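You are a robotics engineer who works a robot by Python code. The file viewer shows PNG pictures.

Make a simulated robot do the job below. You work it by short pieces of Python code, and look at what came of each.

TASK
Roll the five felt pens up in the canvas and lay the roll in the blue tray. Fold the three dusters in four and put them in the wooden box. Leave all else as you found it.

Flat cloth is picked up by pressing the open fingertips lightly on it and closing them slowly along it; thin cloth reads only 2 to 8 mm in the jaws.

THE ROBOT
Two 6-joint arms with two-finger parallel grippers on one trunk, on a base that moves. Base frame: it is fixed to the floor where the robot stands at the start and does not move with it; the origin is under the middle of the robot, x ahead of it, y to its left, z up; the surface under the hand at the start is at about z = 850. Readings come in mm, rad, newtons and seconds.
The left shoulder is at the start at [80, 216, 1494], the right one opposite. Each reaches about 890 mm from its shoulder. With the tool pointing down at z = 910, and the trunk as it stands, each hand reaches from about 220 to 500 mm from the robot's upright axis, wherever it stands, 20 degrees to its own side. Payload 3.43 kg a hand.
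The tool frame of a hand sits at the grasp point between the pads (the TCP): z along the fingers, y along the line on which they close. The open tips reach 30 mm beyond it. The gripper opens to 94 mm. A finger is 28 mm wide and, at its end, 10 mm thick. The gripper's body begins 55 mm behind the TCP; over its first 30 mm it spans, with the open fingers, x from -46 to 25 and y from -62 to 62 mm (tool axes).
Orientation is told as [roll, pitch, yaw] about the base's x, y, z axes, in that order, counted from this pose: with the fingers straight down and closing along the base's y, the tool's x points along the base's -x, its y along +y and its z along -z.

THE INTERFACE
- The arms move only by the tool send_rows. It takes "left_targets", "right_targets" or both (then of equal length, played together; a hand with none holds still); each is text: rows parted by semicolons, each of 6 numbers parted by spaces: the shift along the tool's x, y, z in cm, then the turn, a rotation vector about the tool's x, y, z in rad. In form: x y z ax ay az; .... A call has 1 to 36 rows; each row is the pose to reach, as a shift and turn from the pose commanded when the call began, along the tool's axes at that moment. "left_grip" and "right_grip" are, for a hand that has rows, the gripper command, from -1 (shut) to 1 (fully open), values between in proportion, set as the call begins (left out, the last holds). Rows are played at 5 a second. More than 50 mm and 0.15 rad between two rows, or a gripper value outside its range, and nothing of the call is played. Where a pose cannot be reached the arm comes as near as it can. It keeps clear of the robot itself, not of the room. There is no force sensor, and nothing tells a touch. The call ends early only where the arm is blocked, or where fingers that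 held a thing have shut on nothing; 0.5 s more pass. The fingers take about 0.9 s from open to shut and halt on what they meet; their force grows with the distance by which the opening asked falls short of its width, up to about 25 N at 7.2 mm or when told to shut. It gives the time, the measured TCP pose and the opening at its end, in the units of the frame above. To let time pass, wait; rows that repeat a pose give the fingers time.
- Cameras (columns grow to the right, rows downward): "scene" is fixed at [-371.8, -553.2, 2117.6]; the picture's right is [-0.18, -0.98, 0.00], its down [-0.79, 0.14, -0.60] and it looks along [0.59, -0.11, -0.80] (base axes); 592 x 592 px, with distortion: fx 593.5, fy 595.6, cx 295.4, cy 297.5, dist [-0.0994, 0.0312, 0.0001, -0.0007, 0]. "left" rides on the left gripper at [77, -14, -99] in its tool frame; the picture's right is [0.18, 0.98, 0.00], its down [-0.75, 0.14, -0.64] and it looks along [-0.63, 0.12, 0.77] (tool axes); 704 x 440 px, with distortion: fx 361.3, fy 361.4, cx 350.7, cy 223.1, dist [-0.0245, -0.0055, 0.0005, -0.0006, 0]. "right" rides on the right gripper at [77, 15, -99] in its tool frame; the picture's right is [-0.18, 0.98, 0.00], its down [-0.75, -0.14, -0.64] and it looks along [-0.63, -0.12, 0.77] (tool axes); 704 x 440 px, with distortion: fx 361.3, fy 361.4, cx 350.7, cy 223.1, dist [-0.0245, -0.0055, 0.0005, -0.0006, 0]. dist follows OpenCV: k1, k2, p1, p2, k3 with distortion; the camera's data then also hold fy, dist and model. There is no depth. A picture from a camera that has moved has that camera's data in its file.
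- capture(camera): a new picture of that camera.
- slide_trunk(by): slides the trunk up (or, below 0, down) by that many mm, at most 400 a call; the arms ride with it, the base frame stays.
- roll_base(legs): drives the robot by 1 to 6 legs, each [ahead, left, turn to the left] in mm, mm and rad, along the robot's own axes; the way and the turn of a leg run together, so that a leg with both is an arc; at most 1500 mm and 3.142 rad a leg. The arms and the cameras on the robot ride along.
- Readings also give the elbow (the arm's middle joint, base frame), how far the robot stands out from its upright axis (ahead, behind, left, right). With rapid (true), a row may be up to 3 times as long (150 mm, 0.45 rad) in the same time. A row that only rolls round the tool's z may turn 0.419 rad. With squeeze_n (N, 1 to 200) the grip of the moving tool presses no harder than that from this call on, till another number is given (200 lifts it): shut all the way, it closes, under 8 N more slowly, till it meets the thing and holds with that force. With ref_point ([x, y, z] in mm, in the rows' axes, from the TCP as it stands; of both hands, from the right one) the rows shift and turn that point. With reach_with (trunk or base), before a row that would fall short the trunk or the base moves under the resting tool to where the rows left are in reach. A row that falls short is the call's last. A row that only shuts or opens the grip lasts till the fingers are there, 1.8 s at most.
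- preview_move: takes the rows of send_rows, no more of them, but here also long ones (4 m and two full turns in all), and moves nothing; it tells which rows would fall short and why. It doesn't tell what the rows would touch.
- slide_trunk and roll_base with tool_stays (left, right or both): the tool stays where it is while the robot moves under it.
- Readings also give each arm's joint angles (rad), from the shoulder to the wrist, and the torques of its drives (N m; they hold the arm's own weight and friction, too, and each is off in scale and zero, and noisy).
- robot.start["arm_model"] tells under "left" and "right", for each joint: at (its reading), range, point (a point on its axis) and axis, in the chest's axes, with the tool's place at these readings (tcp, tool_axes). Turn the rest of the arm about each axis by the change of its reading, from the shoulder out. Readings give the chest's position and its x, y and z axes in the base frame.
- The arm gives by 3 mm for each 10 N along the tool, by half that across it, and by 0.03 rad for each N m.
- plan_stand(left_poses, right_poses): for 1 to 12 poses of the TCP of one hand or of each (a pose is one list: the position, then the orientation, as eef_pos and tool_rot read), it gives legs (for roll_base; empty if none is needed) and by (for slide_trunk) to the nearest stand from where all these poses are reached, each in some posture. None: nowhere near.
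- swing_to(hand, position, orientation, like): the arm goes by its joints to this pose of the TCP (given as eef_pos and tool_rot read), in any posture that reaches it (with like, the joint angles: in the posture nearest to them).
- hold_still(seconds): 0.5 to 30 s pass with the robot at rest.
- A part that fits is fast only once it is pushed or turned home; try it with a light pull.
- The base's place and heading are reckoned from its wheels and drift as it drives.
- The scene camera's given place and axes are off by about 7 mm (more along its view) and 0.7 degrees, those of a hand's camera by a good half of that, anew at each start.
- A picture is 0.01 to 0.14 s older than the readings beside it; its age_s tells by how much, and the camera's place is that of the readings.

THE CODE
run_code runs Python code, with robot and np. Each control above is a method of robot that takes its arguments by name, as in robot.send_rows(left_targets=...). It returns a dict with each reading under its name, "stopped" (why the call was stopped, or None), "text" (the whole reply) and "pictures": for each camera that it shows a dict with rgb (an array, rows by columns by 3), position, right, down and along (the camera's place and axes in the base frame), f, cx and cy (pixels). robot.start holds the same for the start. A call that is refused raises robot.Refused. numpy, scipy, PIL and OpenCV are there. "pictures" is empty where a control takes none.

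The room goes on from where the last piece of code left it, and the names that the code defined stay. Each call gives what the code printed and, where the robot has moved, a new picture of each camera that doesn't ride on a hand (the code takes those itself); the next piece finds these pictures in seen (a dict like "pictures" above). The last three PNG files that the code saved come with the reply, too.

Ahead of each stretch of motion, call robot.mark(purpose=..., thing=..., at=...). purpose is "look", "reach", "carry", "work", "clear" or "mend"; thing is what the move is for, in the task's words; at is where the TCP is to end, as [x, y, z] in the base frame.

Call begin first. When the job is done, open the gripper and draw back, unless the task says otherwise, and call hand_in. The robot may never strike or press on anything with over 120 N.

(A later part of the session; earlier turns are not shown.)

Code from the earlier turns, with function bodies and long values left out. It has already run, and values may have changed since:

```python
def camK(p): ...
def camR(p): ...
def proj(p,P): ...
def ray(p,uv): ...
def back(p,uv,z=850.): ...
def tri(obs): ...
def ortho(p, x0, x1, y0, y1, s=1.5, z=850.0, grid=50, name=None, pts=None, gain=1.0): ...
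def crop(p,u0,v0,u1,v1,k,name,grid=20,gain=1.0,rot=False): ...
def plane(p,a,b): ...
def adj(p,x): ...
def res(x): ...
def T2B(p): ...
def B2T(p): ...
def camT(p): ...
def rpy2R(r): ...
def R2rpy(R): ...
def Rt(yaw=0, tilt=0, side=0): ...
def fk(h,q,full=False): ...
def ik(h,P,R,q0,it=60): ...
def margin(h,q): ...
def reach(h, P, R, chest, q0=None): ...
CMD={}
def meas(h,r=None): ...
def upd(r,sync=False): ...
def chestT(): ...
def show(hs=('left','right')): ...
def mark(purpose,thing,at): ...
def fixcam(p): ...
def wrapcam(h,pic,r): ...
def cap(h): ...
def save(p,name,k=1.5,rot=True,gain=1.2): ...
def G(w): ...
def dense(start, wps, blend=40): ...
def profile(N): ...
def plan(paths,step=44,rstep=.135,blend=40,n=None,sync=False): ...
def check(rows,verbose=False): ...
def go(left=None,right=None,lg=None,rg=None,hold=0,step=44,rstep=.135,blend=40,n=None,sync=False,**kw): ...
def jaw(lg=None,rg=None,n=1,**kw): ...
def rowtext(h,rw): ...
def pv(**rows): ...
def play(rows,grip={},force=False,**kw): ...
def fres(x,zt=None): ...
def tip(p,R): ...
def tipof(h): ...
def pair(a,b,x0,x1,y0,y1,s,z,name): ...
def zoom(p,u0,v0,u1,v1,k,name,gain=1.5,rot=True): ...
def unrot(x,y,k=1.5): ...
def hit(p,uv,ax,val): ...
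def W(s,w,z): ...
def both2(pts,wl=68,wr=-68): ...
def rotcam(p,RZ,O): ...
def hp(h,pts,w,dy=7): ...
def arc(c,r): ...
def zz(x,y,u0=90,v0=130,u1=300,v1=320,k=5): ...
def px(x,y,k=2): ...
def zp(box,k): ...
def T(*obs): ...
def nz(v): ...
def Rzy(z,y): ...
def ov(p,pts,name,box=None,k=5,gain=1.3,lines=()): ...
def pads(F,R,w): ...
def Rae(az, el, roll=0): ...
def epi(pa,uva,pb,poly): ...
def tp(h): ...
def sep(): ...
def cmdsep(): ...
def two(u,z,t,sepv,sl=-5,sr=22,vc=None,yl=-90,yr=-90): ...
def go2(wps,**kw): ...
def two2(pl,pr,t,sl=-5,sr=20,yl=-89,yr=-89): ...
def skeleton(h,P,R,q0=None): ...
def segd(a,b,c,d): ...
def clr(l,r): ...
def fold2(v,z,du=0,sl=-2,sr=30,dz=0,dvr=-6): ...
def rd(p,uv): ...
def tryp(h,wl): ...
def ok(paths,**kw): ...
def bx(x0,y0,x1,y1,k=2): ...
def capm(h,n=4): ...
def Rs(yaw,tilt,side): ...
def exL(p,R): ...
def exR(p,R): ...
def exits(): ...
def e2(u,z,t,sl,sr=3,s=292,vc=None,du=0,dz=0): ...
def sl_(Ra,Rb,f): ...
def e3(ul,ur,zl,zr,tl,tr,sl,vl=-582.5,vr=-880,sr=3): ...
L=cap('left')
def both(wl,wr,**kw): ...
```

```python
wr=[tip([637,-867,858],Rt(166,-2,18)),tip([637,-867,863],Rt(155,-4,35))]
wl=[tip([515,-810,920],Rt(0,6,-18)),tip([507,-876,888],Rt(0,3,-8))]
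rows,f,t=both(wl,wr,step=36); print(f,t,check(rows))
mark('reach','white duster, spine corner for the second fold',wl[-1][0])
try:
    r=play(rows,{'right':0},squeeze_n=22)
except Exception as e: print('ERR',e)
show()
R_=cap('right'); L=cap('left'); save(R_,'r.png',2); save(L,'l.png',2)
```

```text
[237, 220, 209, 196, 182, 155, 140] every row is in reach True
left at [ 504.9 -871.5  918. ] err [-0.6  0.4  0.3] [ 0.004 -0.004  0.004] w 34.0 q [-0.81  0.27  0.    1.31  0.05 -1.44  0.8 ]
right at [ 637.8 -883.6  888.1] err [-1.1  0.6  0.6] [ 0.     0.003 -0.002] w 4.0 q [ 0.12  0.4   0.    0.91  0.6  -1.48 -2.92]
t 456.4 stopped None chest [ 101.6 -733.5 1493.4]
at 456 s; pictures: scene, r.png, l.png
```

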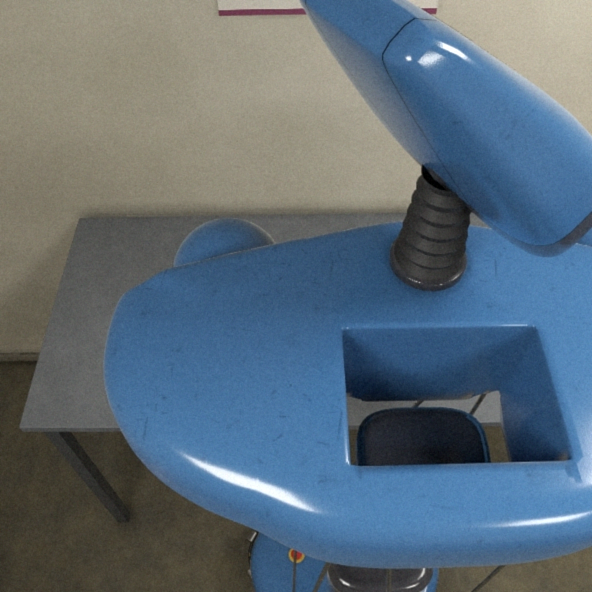

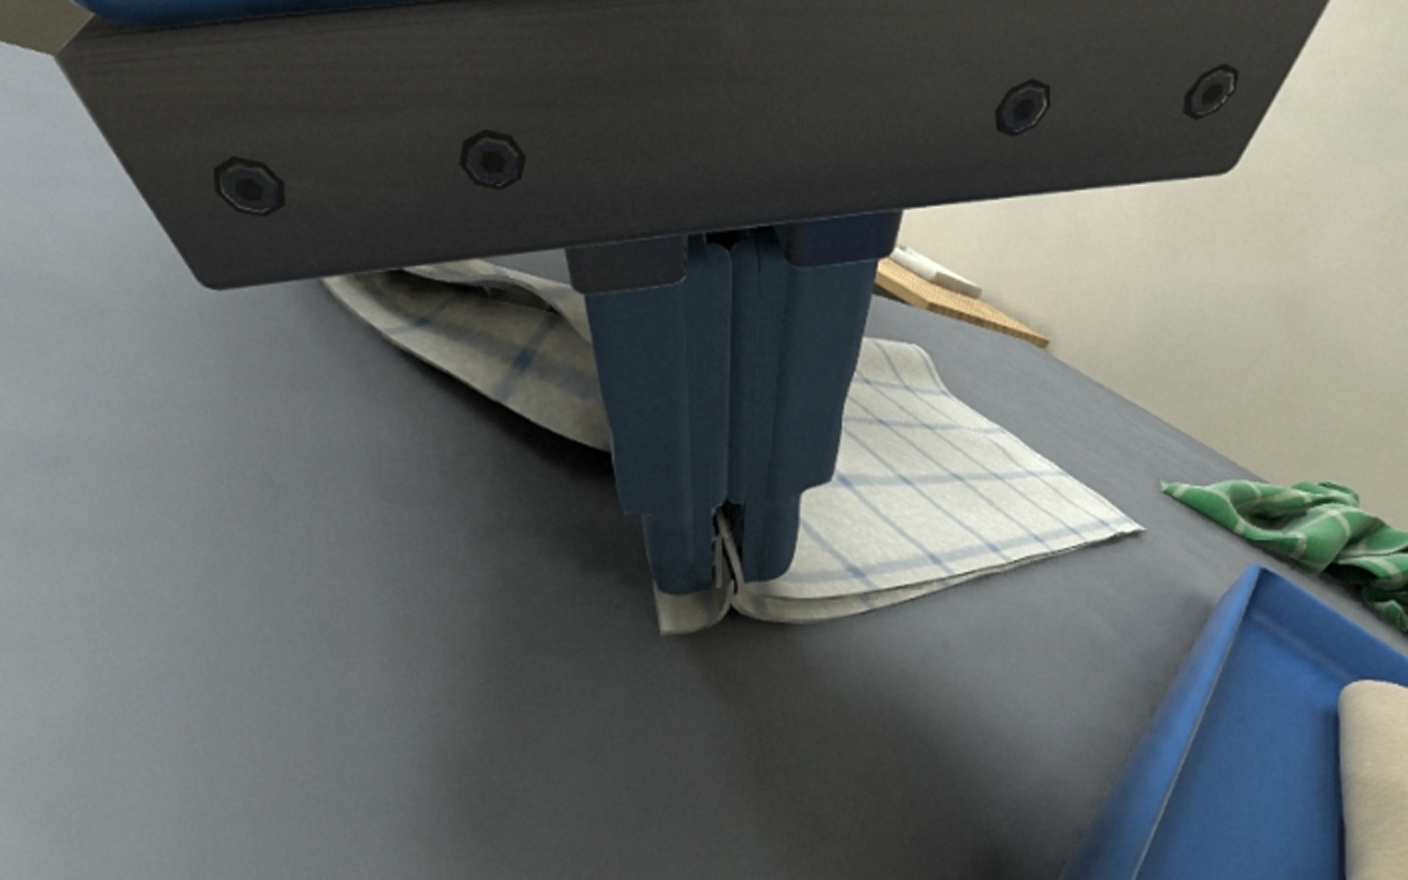

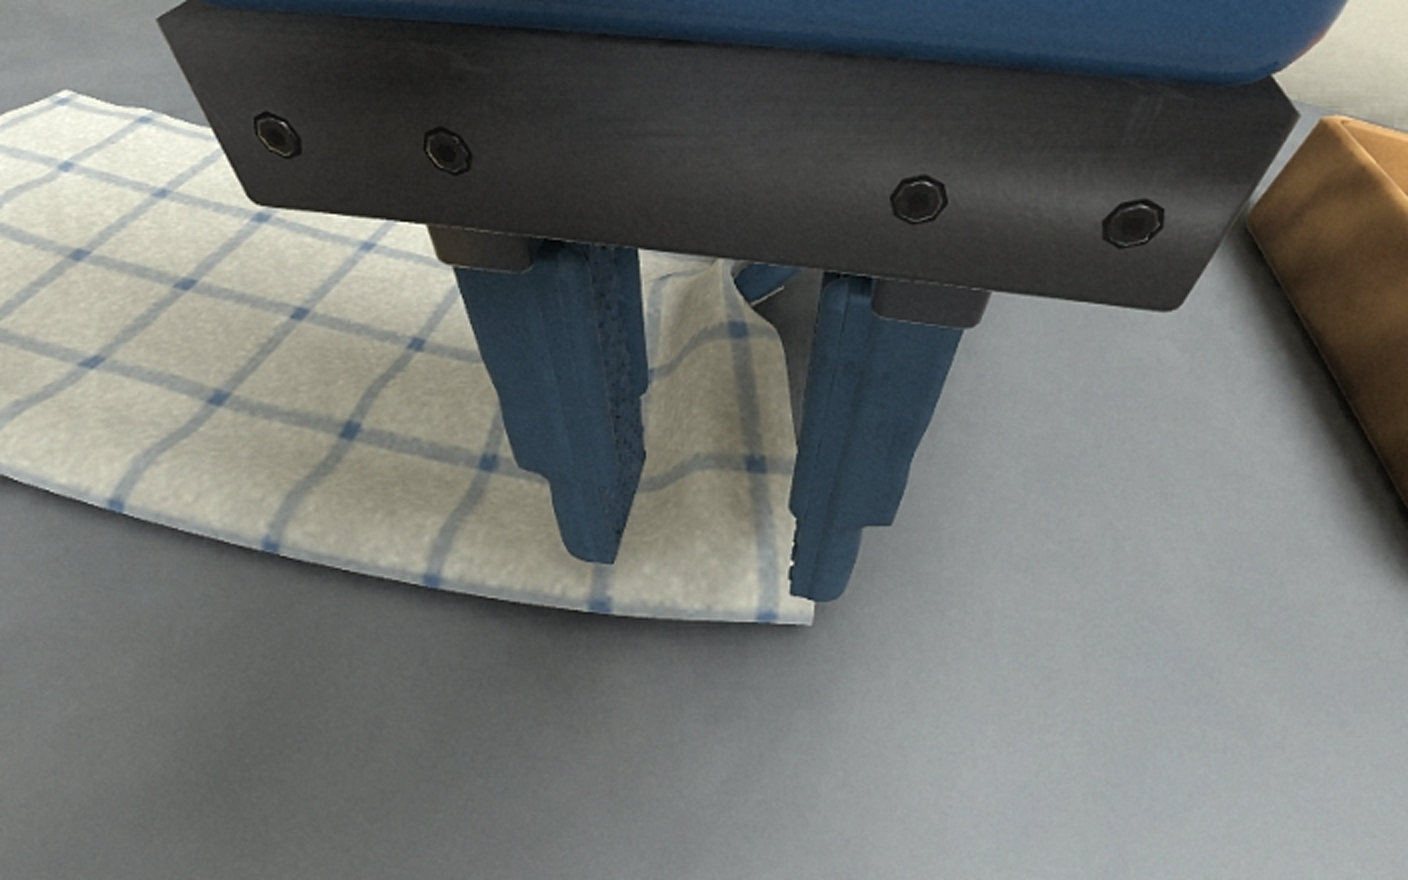

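```python
for z in (854,858,862):
    print(z,'corner',back(L,px(812,625),z).round(1),'x',back(L,px(768,613),z).round(1),back(L,px(599,604),z).round(1),back(L,px(432,579),z).round(1),'s6',back(L,px(756,465),z).round(1))
print('left far corner',back(L,px(68,91),853).round(1),back(R_,px(1143,530),853).round(1),T((L,px(68,91)),(R_,px(1143,530))))
print('left spine',back(R_,px(917,346),862).round(1),back(R_,px(917,346),858).round(1))
```

```text
854 corner [ 508.  -906.1  854. ] x [ 508.4 -894.9  854. ] [ 499.8 -854.1  854. ] [ 495.5 -814.   854. ] s6 [ 554.6 -885.2  854. ]
858 corner [ 505.8 -905.3  858. ] x [ 506.1 -894.3  858. ] [ 497.7 -854.5  858. ] [ 493.6 -815.5  858. ] s6 [ 551.1 -884.9  858. ]
862 corner [ 503.5 -904.4  862. ] x [ 503.8 -893.7  862. ] [ 495.7 -855.   862. ] [ 491.6 -816.9  862. ] s6 [ 547.7 -884.6  862. ]
left far corner [ 665.2 -576.2  853. ] [ 666.2 -575.2  853. ] (array([ 666.1, -575.2,  852.7]), array([0.3, 0.3]))
left spine [ 499.8 -549.8  862. ] [ 488.1 -525.7  858. ]
at 456 s; pictures: none, as the robot has not moved
```

```python
Rl=Rt(8,1,-1)
wl=[tip([512,-883,870],Rl),tip([512,-883,850.9],Rl)]
rows=plan({'left':wl},step=16,blend=6); print(pv(**rows),clr(wl[-1],CMD['right']))
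mark('work','white duster, pinch the spine corner',wl[-1][0])
try:
    r=play(rows,{})
    show(('left',))
    r=jaw(lg=0,squeeze_n=7)
except Exception as e: print('ERR',e)
show()
R_=cap('right'); L=cap('left'); save(R_,'r.png',2); save(L,'l.png',2)
```

```text
every row is in reach {'el': 0.0, 'er': 0.0, 'ml': 0.63, 'mr': 0.07, 'ff': 110, 'fh': 184, 'hf': 110, 'hh': 136, 'q7': (np.float64(0.98), np.float64(-2.93))}
left at [ 511.3 -882.7  882.5] err [-0.2 -0.2  1.6] [ 0.002 -0.002  0.001] w 34.0 q [-0.84  0.42  0.    0.98 -0.   -1.38  0.98]
t 457.4 stopped None chest [ 100.9 -733.4 1493.5]
left at [ 512.5 -882.8  883. ] err [ 1.  -0.3  2.1] [ 0.001 -0.001  0.001] w 2.3 q [-0.84  0.42  0.    0.98 -0.   -1.38  0.98]
right at [ 637.6 -883.9  887.9] err [-1.4  0.3  0.4] [0.    0.003 0.   ] w 4.0 q [ 0.12  0.4   0.    0.91  0.6  -1.48 -2.92]
t 460.5 stopped None chest [ 101.4 -734.  1493.4]
at 461 s; pictures: scene, r.png, l.png
```

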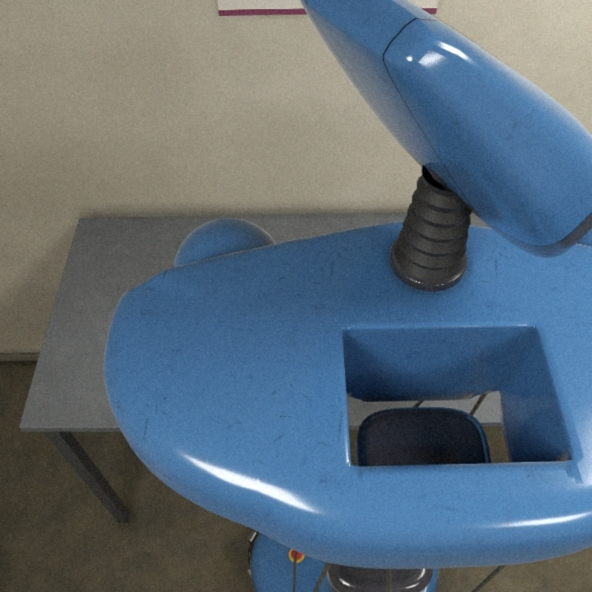

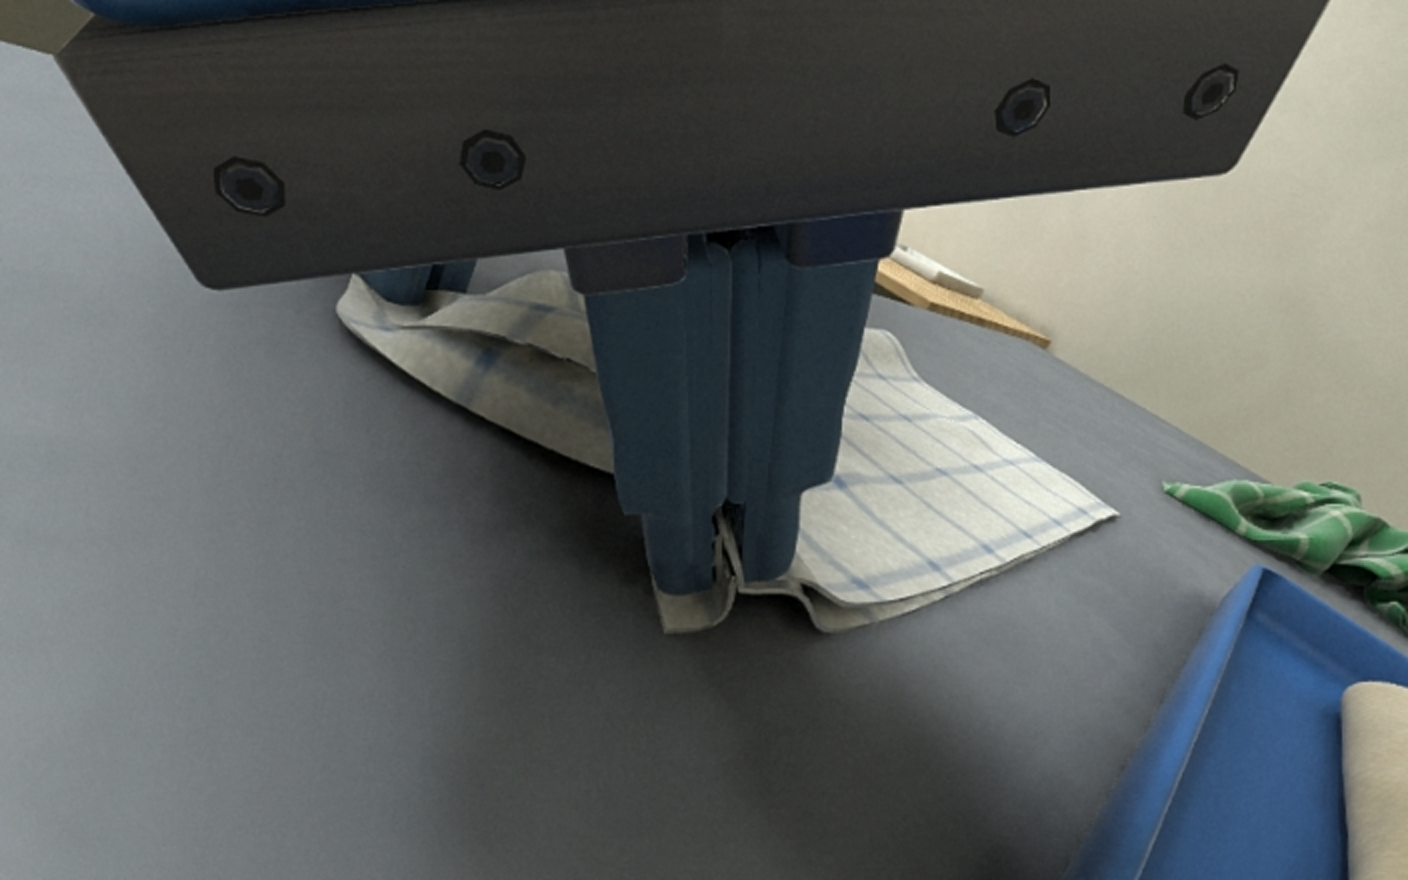

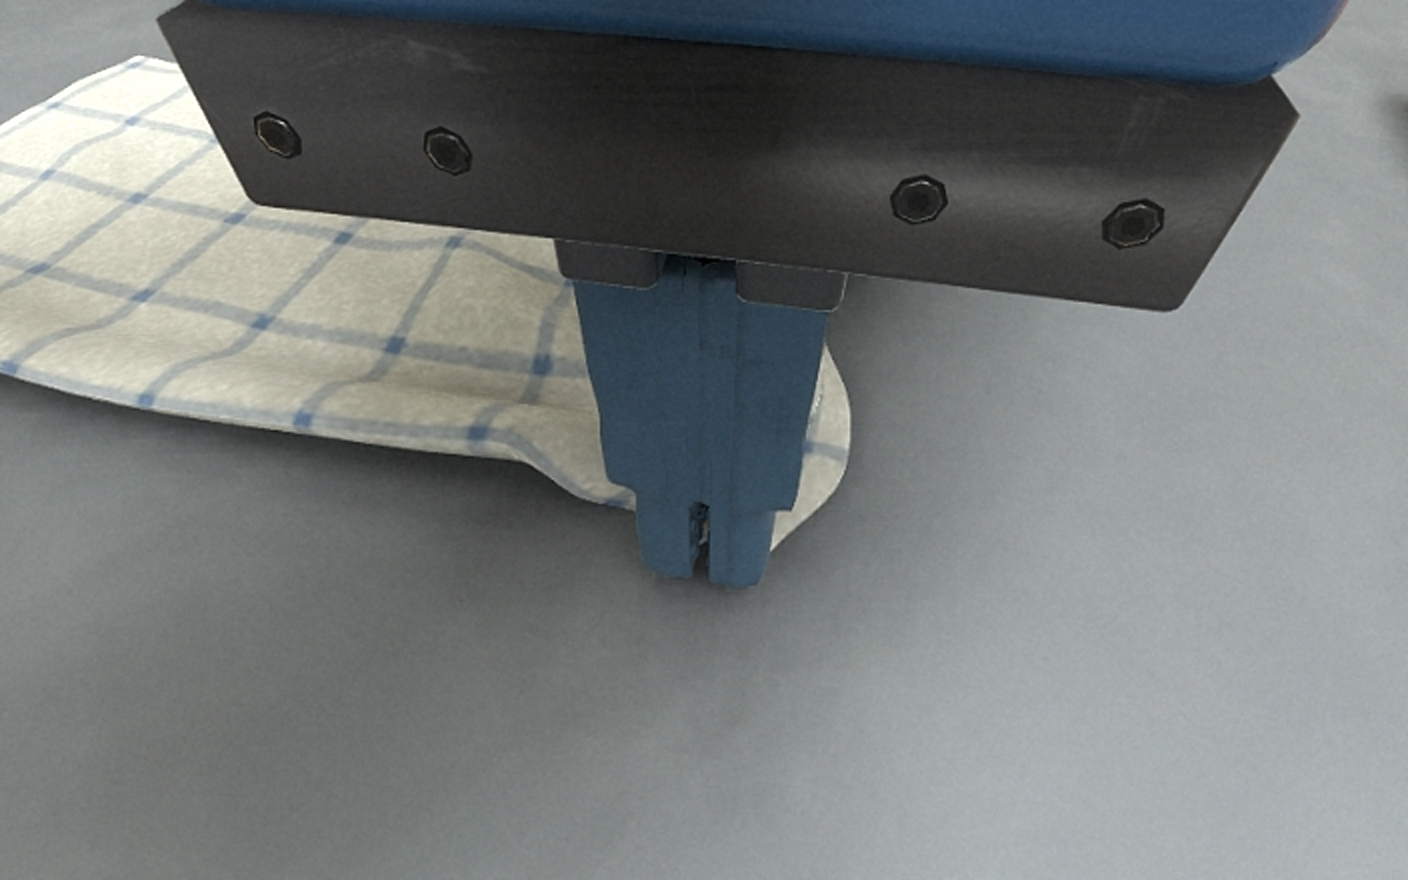

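```python
L=capm('left',4); R_=capm('right',4)
zoom(L,*bx(560,380,900,640),6,'z.png',gain=1.6); zoom(R_,*bx(320,250,640,480),6,'z2.png',gain=1.6)
```

```text
motion px 11595
motion px 0
at 461 s; pictures: z.png, z2.png
```

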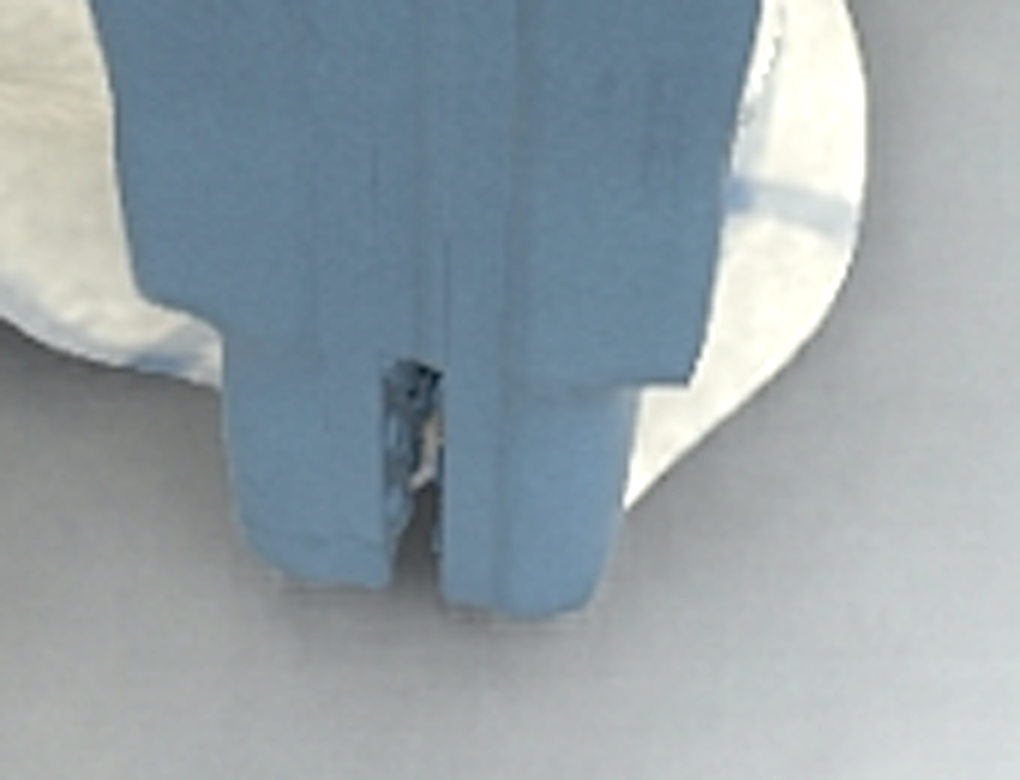

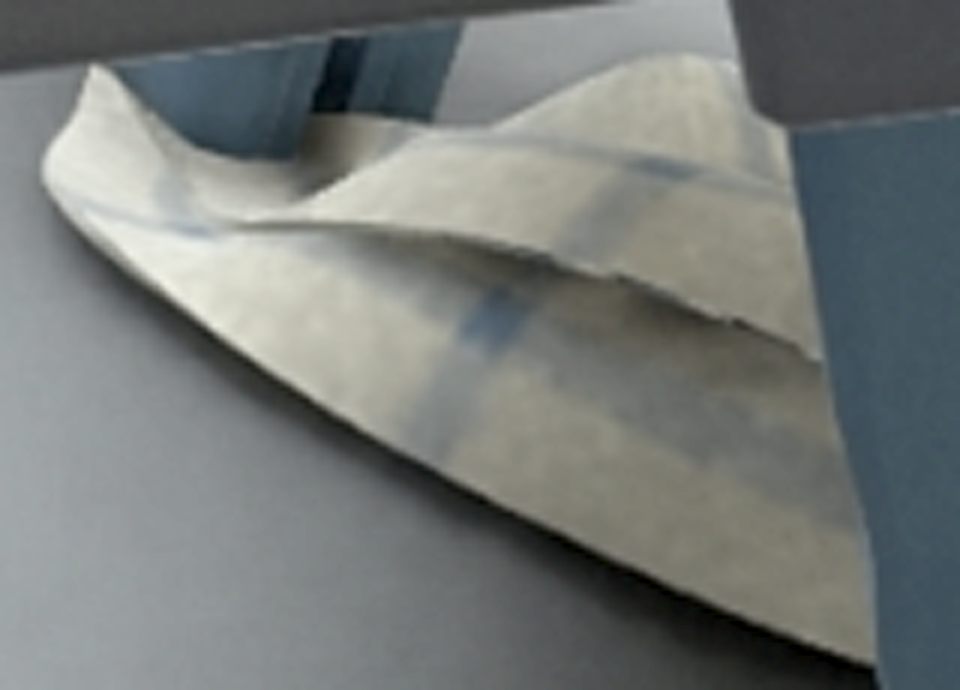

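```python
print('left far corner',T((L,px(137,56)),(R_,px(1118,514))),back(R_,px(1118,514),853).round(1))
print('left edge R',[back(R_,px(*p),853).round(1) for p in [(1035,455),(975,415),(920,380)]],'L',[back(L,px(*p),853).round(1) for p in [(60,92),(0,128)]])
print('spine L',[back(L,px(*p),856).round(1) for p in [(8,372),(147,405),(303,426)]])
print('far edge R',[back(R_,px(*p),851).round(1) for p in [(830,631),(900,614),(990,574)]])
def f2(v,z,ul=508,ur=638,sl=-30,sr=3,dvl=6,dz=0,yr=174,yl=0):
    return tip([ul,v+dvl,z+dz],Rt(yl,8,sl)),tip([ur,v,z],Rt(yr,0,sr))
wps=[(tip([511,-878,866],Rt(6,3,-8)),tip([637,-864,872],Rt(157,-3,32))),
     f2(-846,898,508,637,-22,20,-8,yr=163),f2(-795,942,505,637,-30,8,0,yr=171),f2(-735,953,503,638,-30,3,6)]
rows,f,t=both([w[0] for w in wps],[w[1] for w in wps],step=26,blend=20); print(f,t,check(rows,True))
```

```text
left far corner (array([ 652.8, -578.3,  852.4]), array([0.3, 0.3])) [ 653.1 -579.7  853. ]
left edge R [array([ 603.9, -577.3,  853. ]), array([ 566.2, -581.1,  853. ]), array([ 530.6, -588.4,  853. ])] L [array([ 615.3, -578. ,  853. ]), array([ 586.1, -581.7,  853. ])]
spine L [array([ 493.1, -707.5,  856. ]), array([ 496.6, -749.2,  856. ]), array([ 503.9, -788. ,  856. ])]
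far edge R [array([ 660.4, -844.3,  851. ]), array([ 662.2, -815.9,  851. ]), array([ 659.9, -754.8,  851. ])]
left 10 rows; margin 0.55 jump 0.19 end [-0.32 -0.14  0.    1.9   0.45 -1.46  0.33]
right 10 rows; margin 0.09 jump 0.14 end [-0.41  0.41  0.    1.31  0.05 -1.7  -2.61]
[122, 141, 160, 173, 180, 187, 189, 191, 193, 193] every row is in reach True
at 461 s; pictures: scene
```

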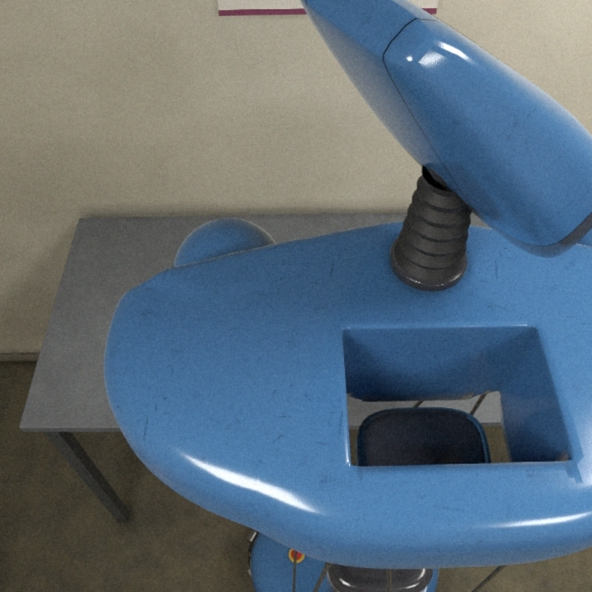

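```python
mark('work','white duster, second fold',[638,-630,893])
try:
    r=play(rows,{'left':0,'right':0},squeeze_n=22)
except Exception as e: print('ERR',e)
show()
R_=cap('right'); L=cap('left'); save(R_,'r.png',2); save(L,'l.png',2)
```

```text
left at [ 498.9 -713.4  979.4] err [-0.1  0.6  0.7] [-0.002 -0.005  0.001] w 1.9 q [-0.31 -0.14  0.    1.91  0.45 -1.46  0.33]
right at [ 636.8 -735.4  984.1] err [-1.2  1.2  1.1] [0.002 0.004 0.002] w 3.8 q [-0.41  0.41  0.    1.31  0.05 -1.71 -2.61]
t 463.0 stopped None chest [ 101.3 -734.  1493.4]
at 463 s; pictures: scene, r.png, l.png
```

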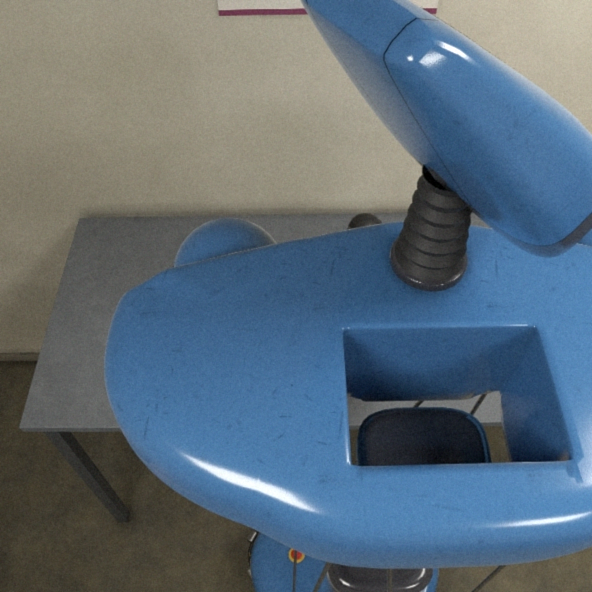

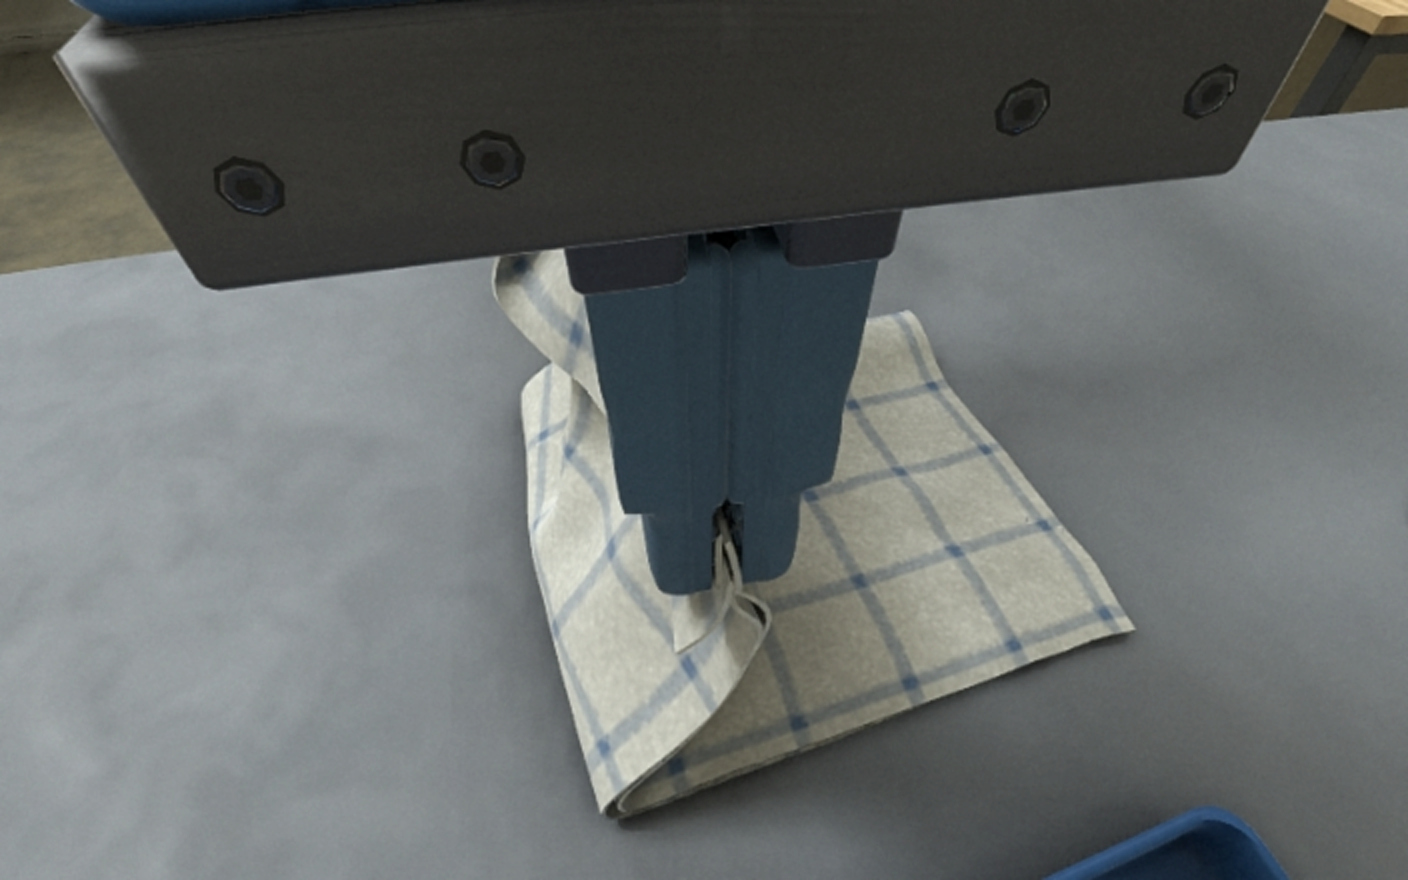

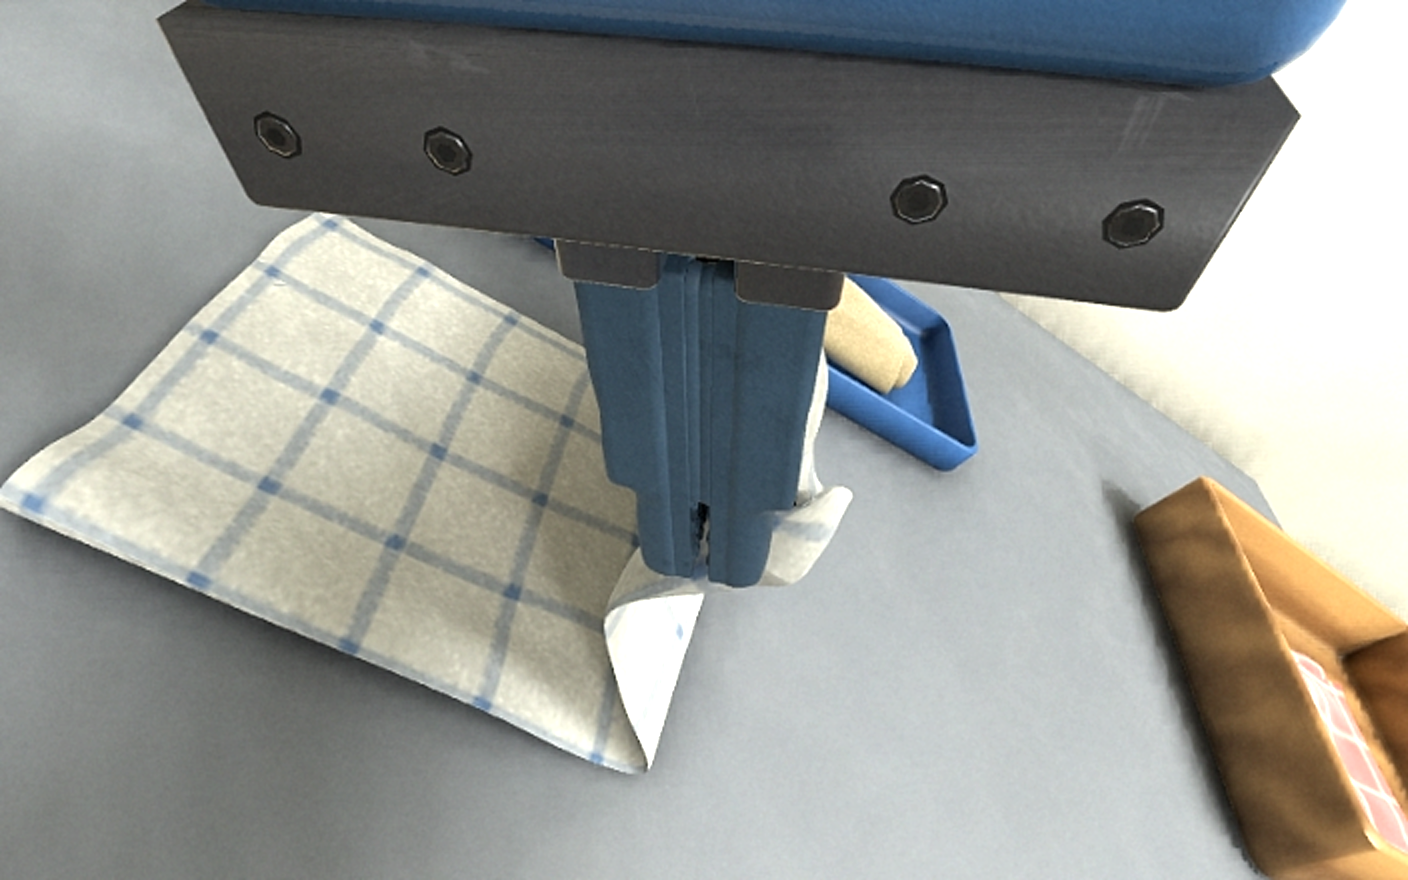

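```python
print('far corner',back(R_,px(1134,629),853).round(1),'edge',[back(R_,px(*p),853).round(1) for p in [(1058,521),(998,445),(943,381)]],'spine corner',T((R_,px(910,311)),(L,px(0,490))))
print('L',[back(L,px(*p),853).round(1) for p in [(320,213),(255,262),(187,328),(105,412)]],back(L,px(0,500),858).round(1))
print('spine',[back(L,px(*p),856).round(1) for p in [(195,588),(345,653),(483,711),(645,773)]])
print('far',[back(R_,px(*p),851).round(1) for p in [(620,820),(805,752),(920,708),(1025,667)]])
```

```text
far corner [ 653.1 -580.3  853. ] edge [array([ 606.9, -580. ,  853. ]), array([ 567.2, -582.3,  853. ]), array([ 527.7, -586.5,  853. ])] spine corner (array([ 490.6, -587.6,  863.1]), array([0.5, 0.5]))
L [array([ 646.5, -582.4,  853. ]), array([ 605.7, -581.1,  853. ]), array([ 565.9, -583.4,  853. ]), array([ 526.8, -586.3,  853. ])] [ 490.5 -587.6  858. ]
spine [array([ 490.7, -634.9,  856. ]), array([ 490.2, -675. ,  856. ]), array([ 490. , -715.2,  856. ]), array([ 491. , -767.6,  856. ])]
far [array([ 662.2, -762.6,  851. ]), array([ 659. , -705.2,  851. ]), array([ 656.5, -664.9,  851. ]), array([ 653.9, -624.3,  851. ])]
at 463 s; pictures: none, as the robot has not moved
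```

```python
wps=[f2(-675,932,499,636,-30,2,8,2),f2(-642,892,497,635,-28,2,8,3),f2(-629,863,496,634,-26,2,9,4)]
rows,f,t=both([w[0] for w in wps],[w[1] for w in wps],step=24,blend=20); print(f,t,check(rows,True))
try:
    r=play(rows,{})
except Exception as e: print('ERR',e)
show()
R_=cap('right'); L=cap('left'); save(R_,'r.png',2); save(L,'l.png',2)
```

```text
left 8 rows; margin 0.52 jump 0.07 end [-0.   -0.19  0.    1.7   0.46 -1.39 -0.06]
right 8 rows; margin 0.33 jump 0.15 end [-0.6   0.71  0.    0.51  0.03 -1.2  -2.44]
[196, 199, 202, 204, 203, 203, 202, 202] every row is in reach True
left at [ 492.5 -606.9  895.1] err [0.6 0.  1.4] [-0.002 -0.006 -0.002] w 1.9 q [ 0.   -0.19  0.    1.7   0.46 -1.39 -0.06]
right at [ 632.1 -628.   896. ] err [-1.9  2.   3. ] [0.003 0.003 0.003] w 4.0 q [-0.6   0.7   0.    0.53  0.04 -1.22 -2.44]
t 465.3 stopped None chest [ 100.6 -734.2 1493.4]
at 465 s; pictures: scene, r.png, l.png
```

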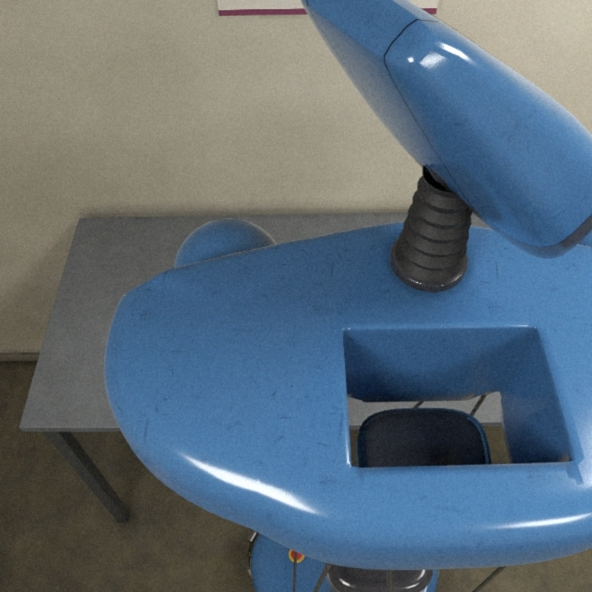

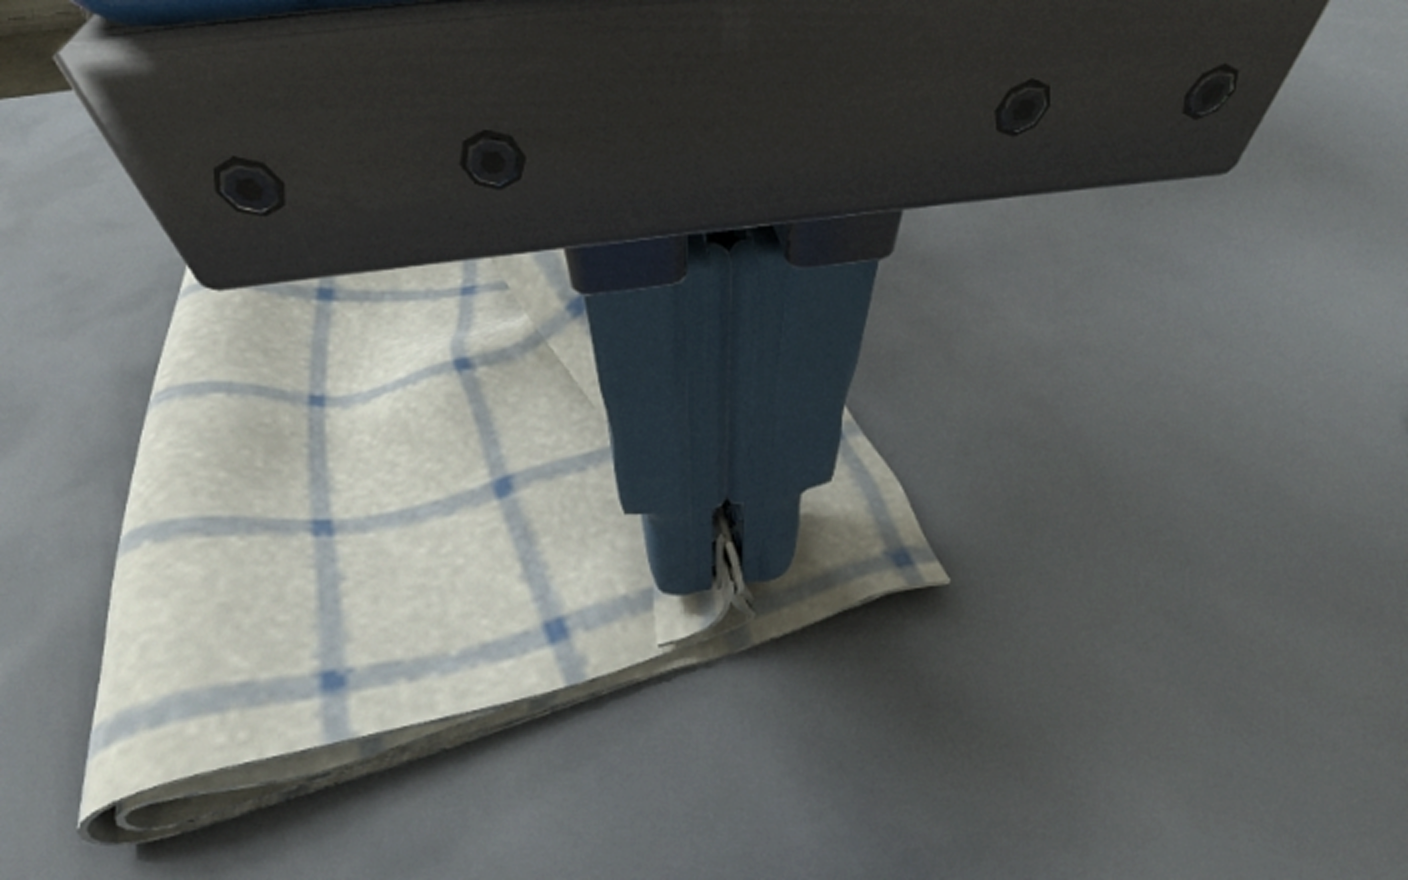

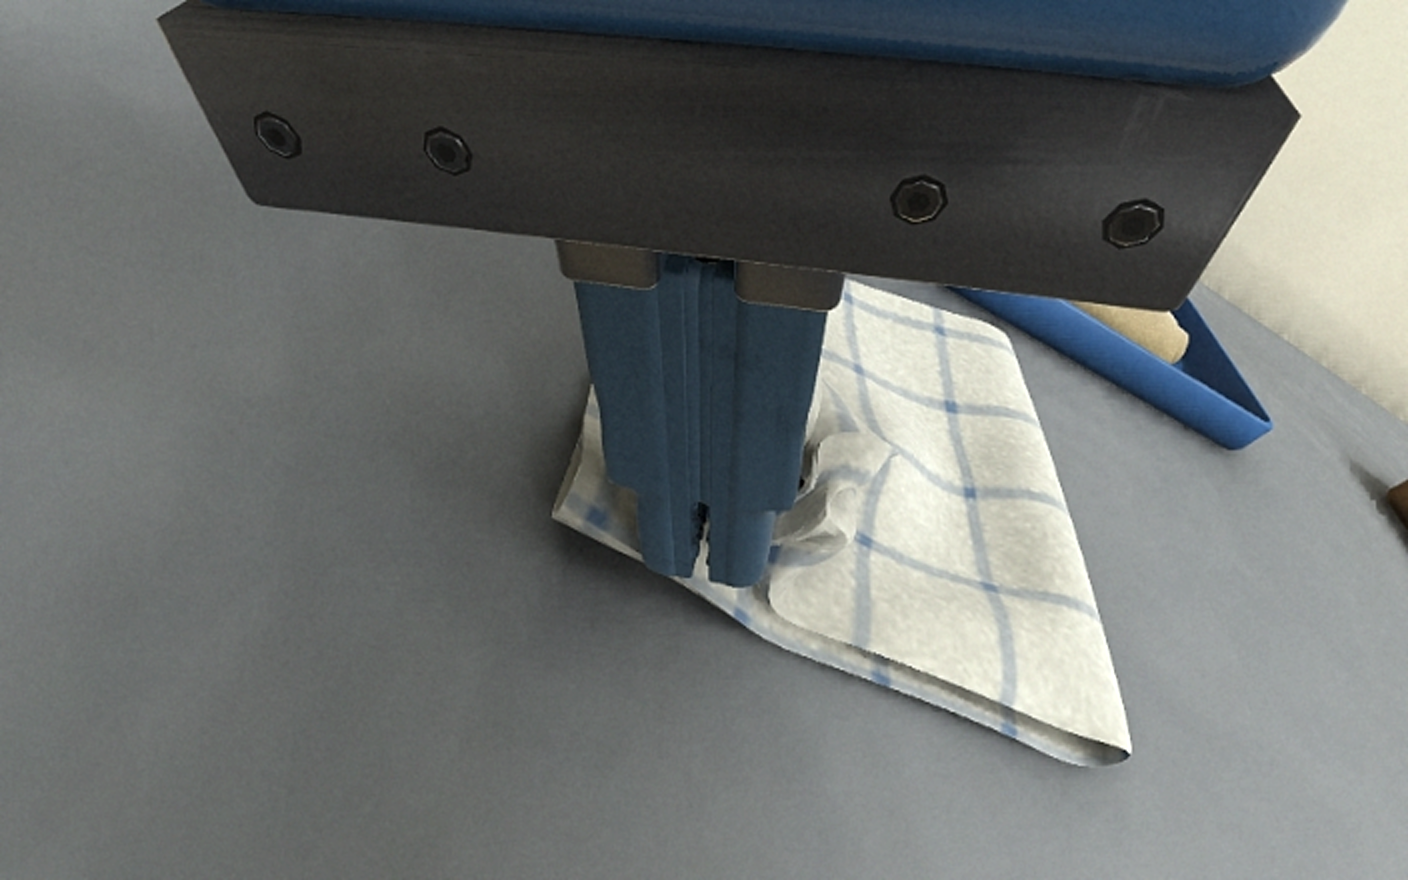

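```python
for z in (858,862):
    print(z,[back(R_,px(*p),z).round(1)[:2] for p in [(556,629),(333,681),(503,485),(322,527),(462,364),(318,401),(80,825)]])
    print(z,[back(L,px(*p),z).round(1)[:2] for p in [(864,541),(988,588),(862,648),(1008,703),(1131,752)]])
print(back(R_,px(949,582),853).round(1),back(R_,px(902,557),853).round(1),back(L,px(552,516),858).round(1))
```

```text
858 [array([ 643. , -661.4]), array([ 642.5, -702. ]), array([ 606. , -667.3]), array([ 607.3, -705.2]), array([ 564.9, -673.2]), array([ 569.2, -707.7]), array([ 657.1, -741.2])]
858 [array([ 522.9, -666.8]), array([ 527.6, -708.8]), array([ 490.6, -665.8]), array([ 493.2, -709.3]), array([ 494.8, -751.1])]
862 [array([ 645. , -661.2]), array([ 644.6, -700.5]), array([ 609.2, -667. ]), array([ 610.5, -703.7]), array([ 569.3, -672.7]), array([ 573.5, -706.1]), array([ 658.7, -738.5])]
862 [array([ 518.7, -663.8]), array([ 523.2, -704.5]), array([ 487.5, -662.9]), array([ 490. , -704.9]), array([ 491.5, -745.4])]
[ 652.  -579.9  853. ] [ 643.8 -586.9  853. ] [ 489.2 -589.3  858. ]
at 465 s; pictures: none, as the robot has not moved
```

```python
Fl=tp('left'); Fr=tp('right')
wl=[tip(Fl+[0,10,4],Rt(0,8,-26)),tip(Fl+[0,32,9],Rt(0,8,-25)),tip(Fl+[0,58,20],Rt(0,8,-24)),tip(Fl+[0,70,55],Rt(0,8,-22))]
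wr=[tip(Fr+[0,10,4],Rt(174,2,3)),tip(Fr+[0,32,9],Rt(174,4,5)),tip(Fr+[0,56,20],Rt(174,6,7)),tip(Fr+[-5,55,55],Rt(174,6,7))]
rows,f,t=both(wl,wr,step=14,blend=10); print(f,t,check(rows,True))
mark('clear','white duster, let go and unroll the hem',wr[-1][0])
try:
    r=jaw(lg=20,rg=20)
    r=play(rows,{})
except Exception as e: print('ERR',e)
show()
R_=cap('right'); L=cap('left'); save(R_,'r.png',2); save(L,'l.png',2)
```

```text
left 9 rows; margin 0.37 jump 0.04 end [ 0.19 -0.18  0.    1.89  0.4  -1.64 -0.15]
right 9 rows; margin 0.51 jump 0.08 end [-0.68  0.6   0.    0.89  0.03 -1.33 -2.35]
[201, 199, 198, 198, 198, 198, 198, 198, 198] every row is in reach True
left at [ 491.8 -538.7  949.7] err [-0.2  0.1  0.2] [ 0.002 -0.002  0.002] w 19.9 q [ 0.19 -0.19  0.    1.9   0.4  -1.64 -0.15]
right at [ 625.7 -577.2  948.4] err [-0.2  0.4  0.8] [ 0.001  0.006 -0.003] w 19.9 q [-0.68  0.59  0.    0.9   0.03 -1.34 -2.35]
t 468.3 stopped None chest [ 101.6 -733.8 1493.4]
at 468 s; pictures: scene, r.png, l.png
```

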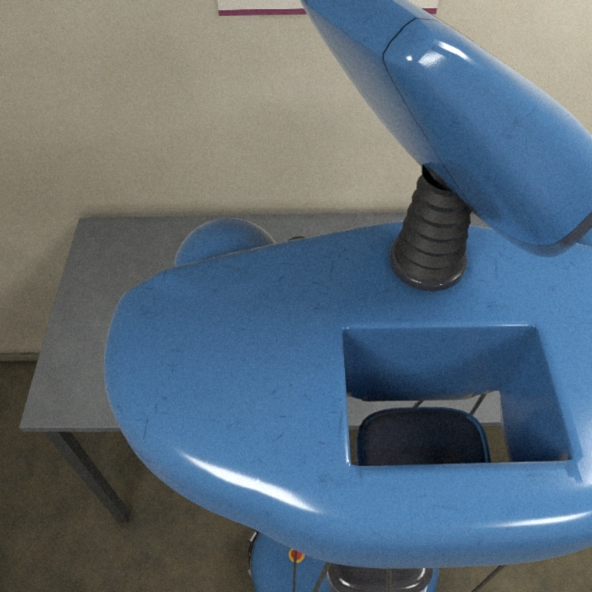

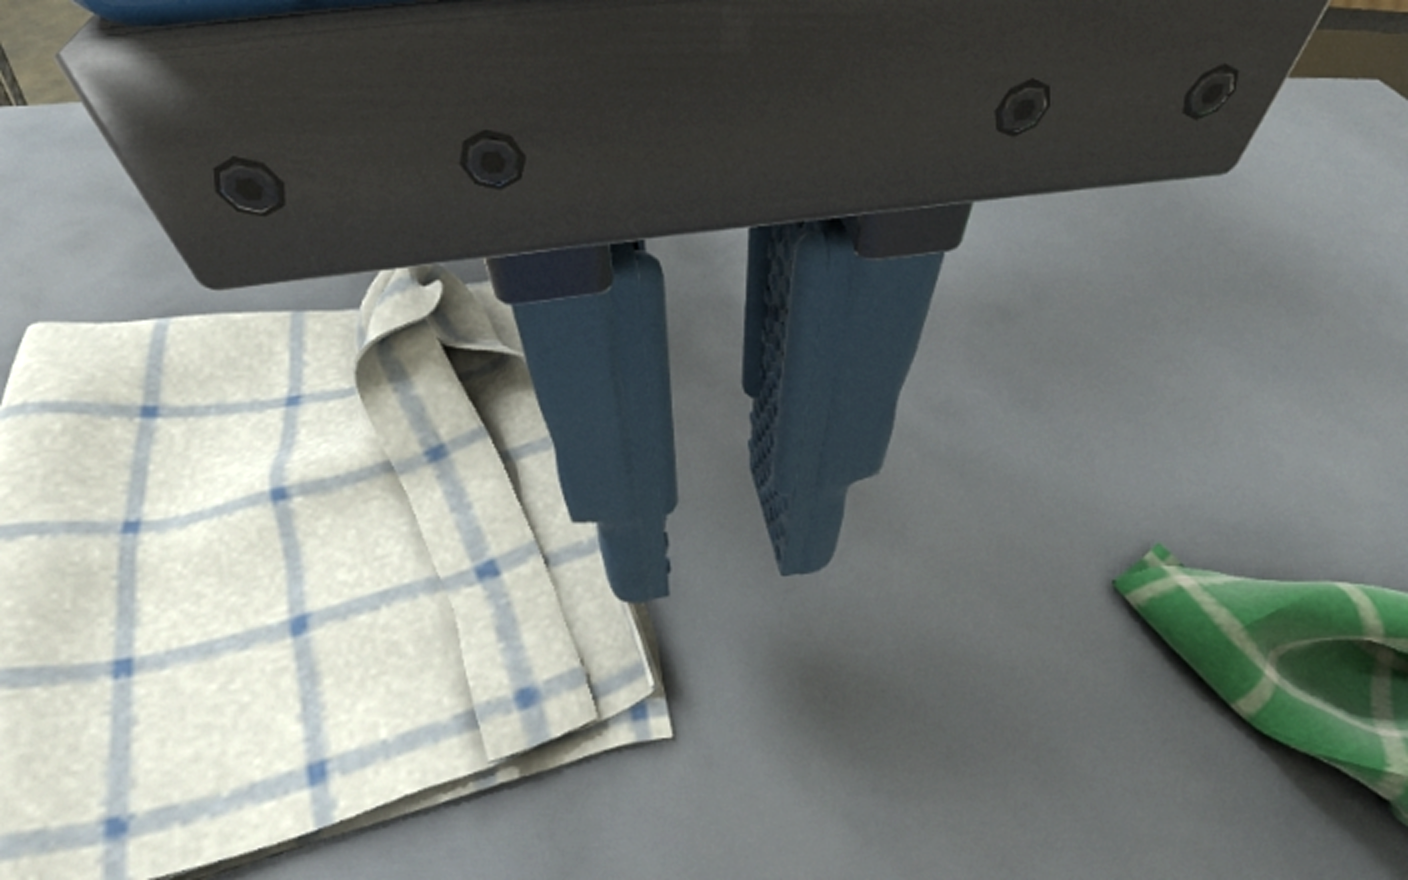

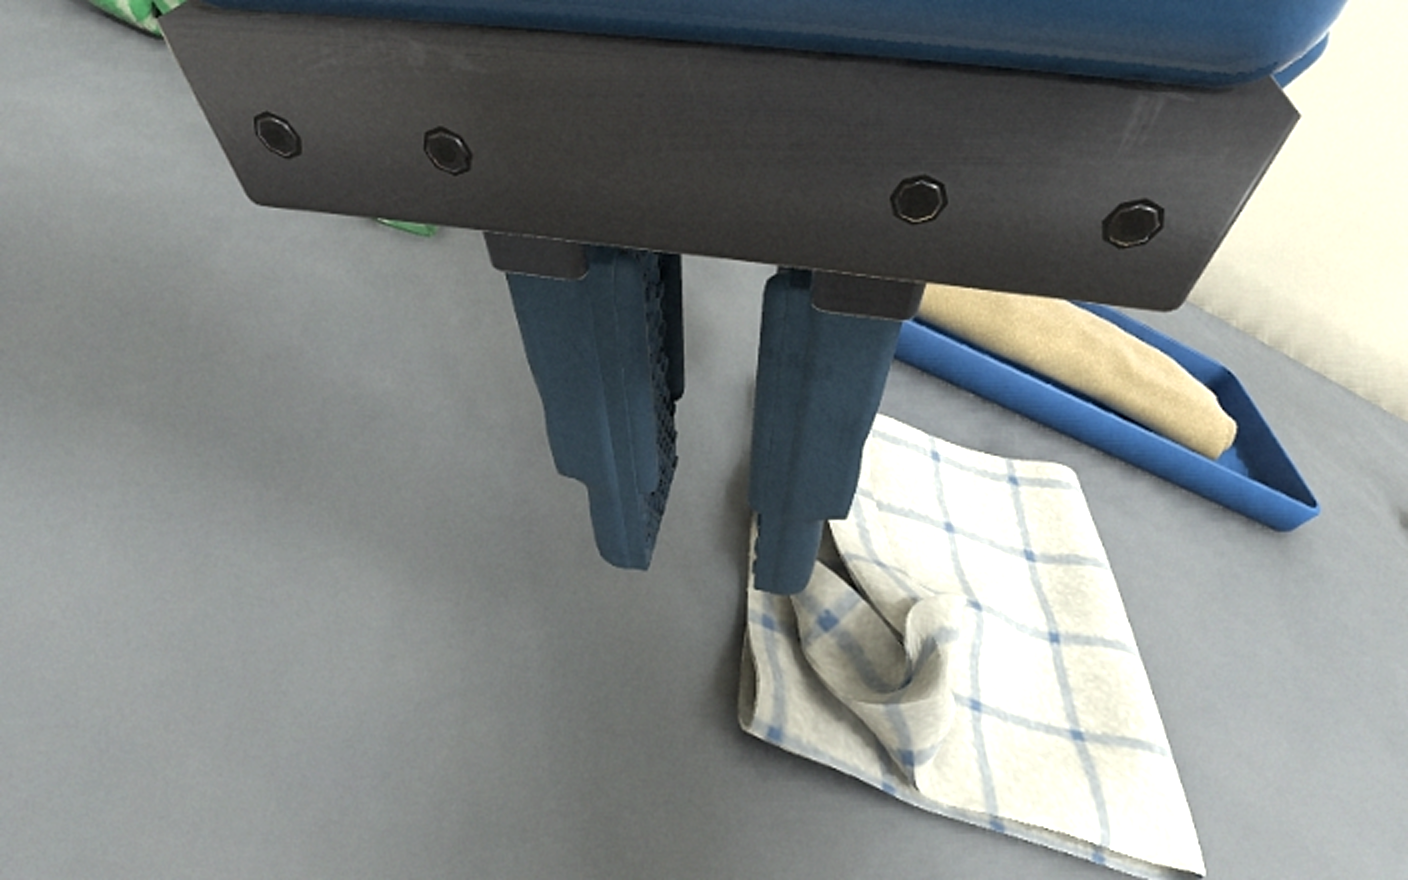

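```python
R_=capm('right',4); L=capm('left',4)
bR=bx(300,250,700,790); bL=bx(720,500,1020,840)
zoom(R_,*bR,4,'z.png',gain=1.0); zoom(L,*bL,6,'z2.png',gain=0.9)
```

```text
motion px 0
motion px 73723
at 468 s; pictures: z.png, z2.png
```

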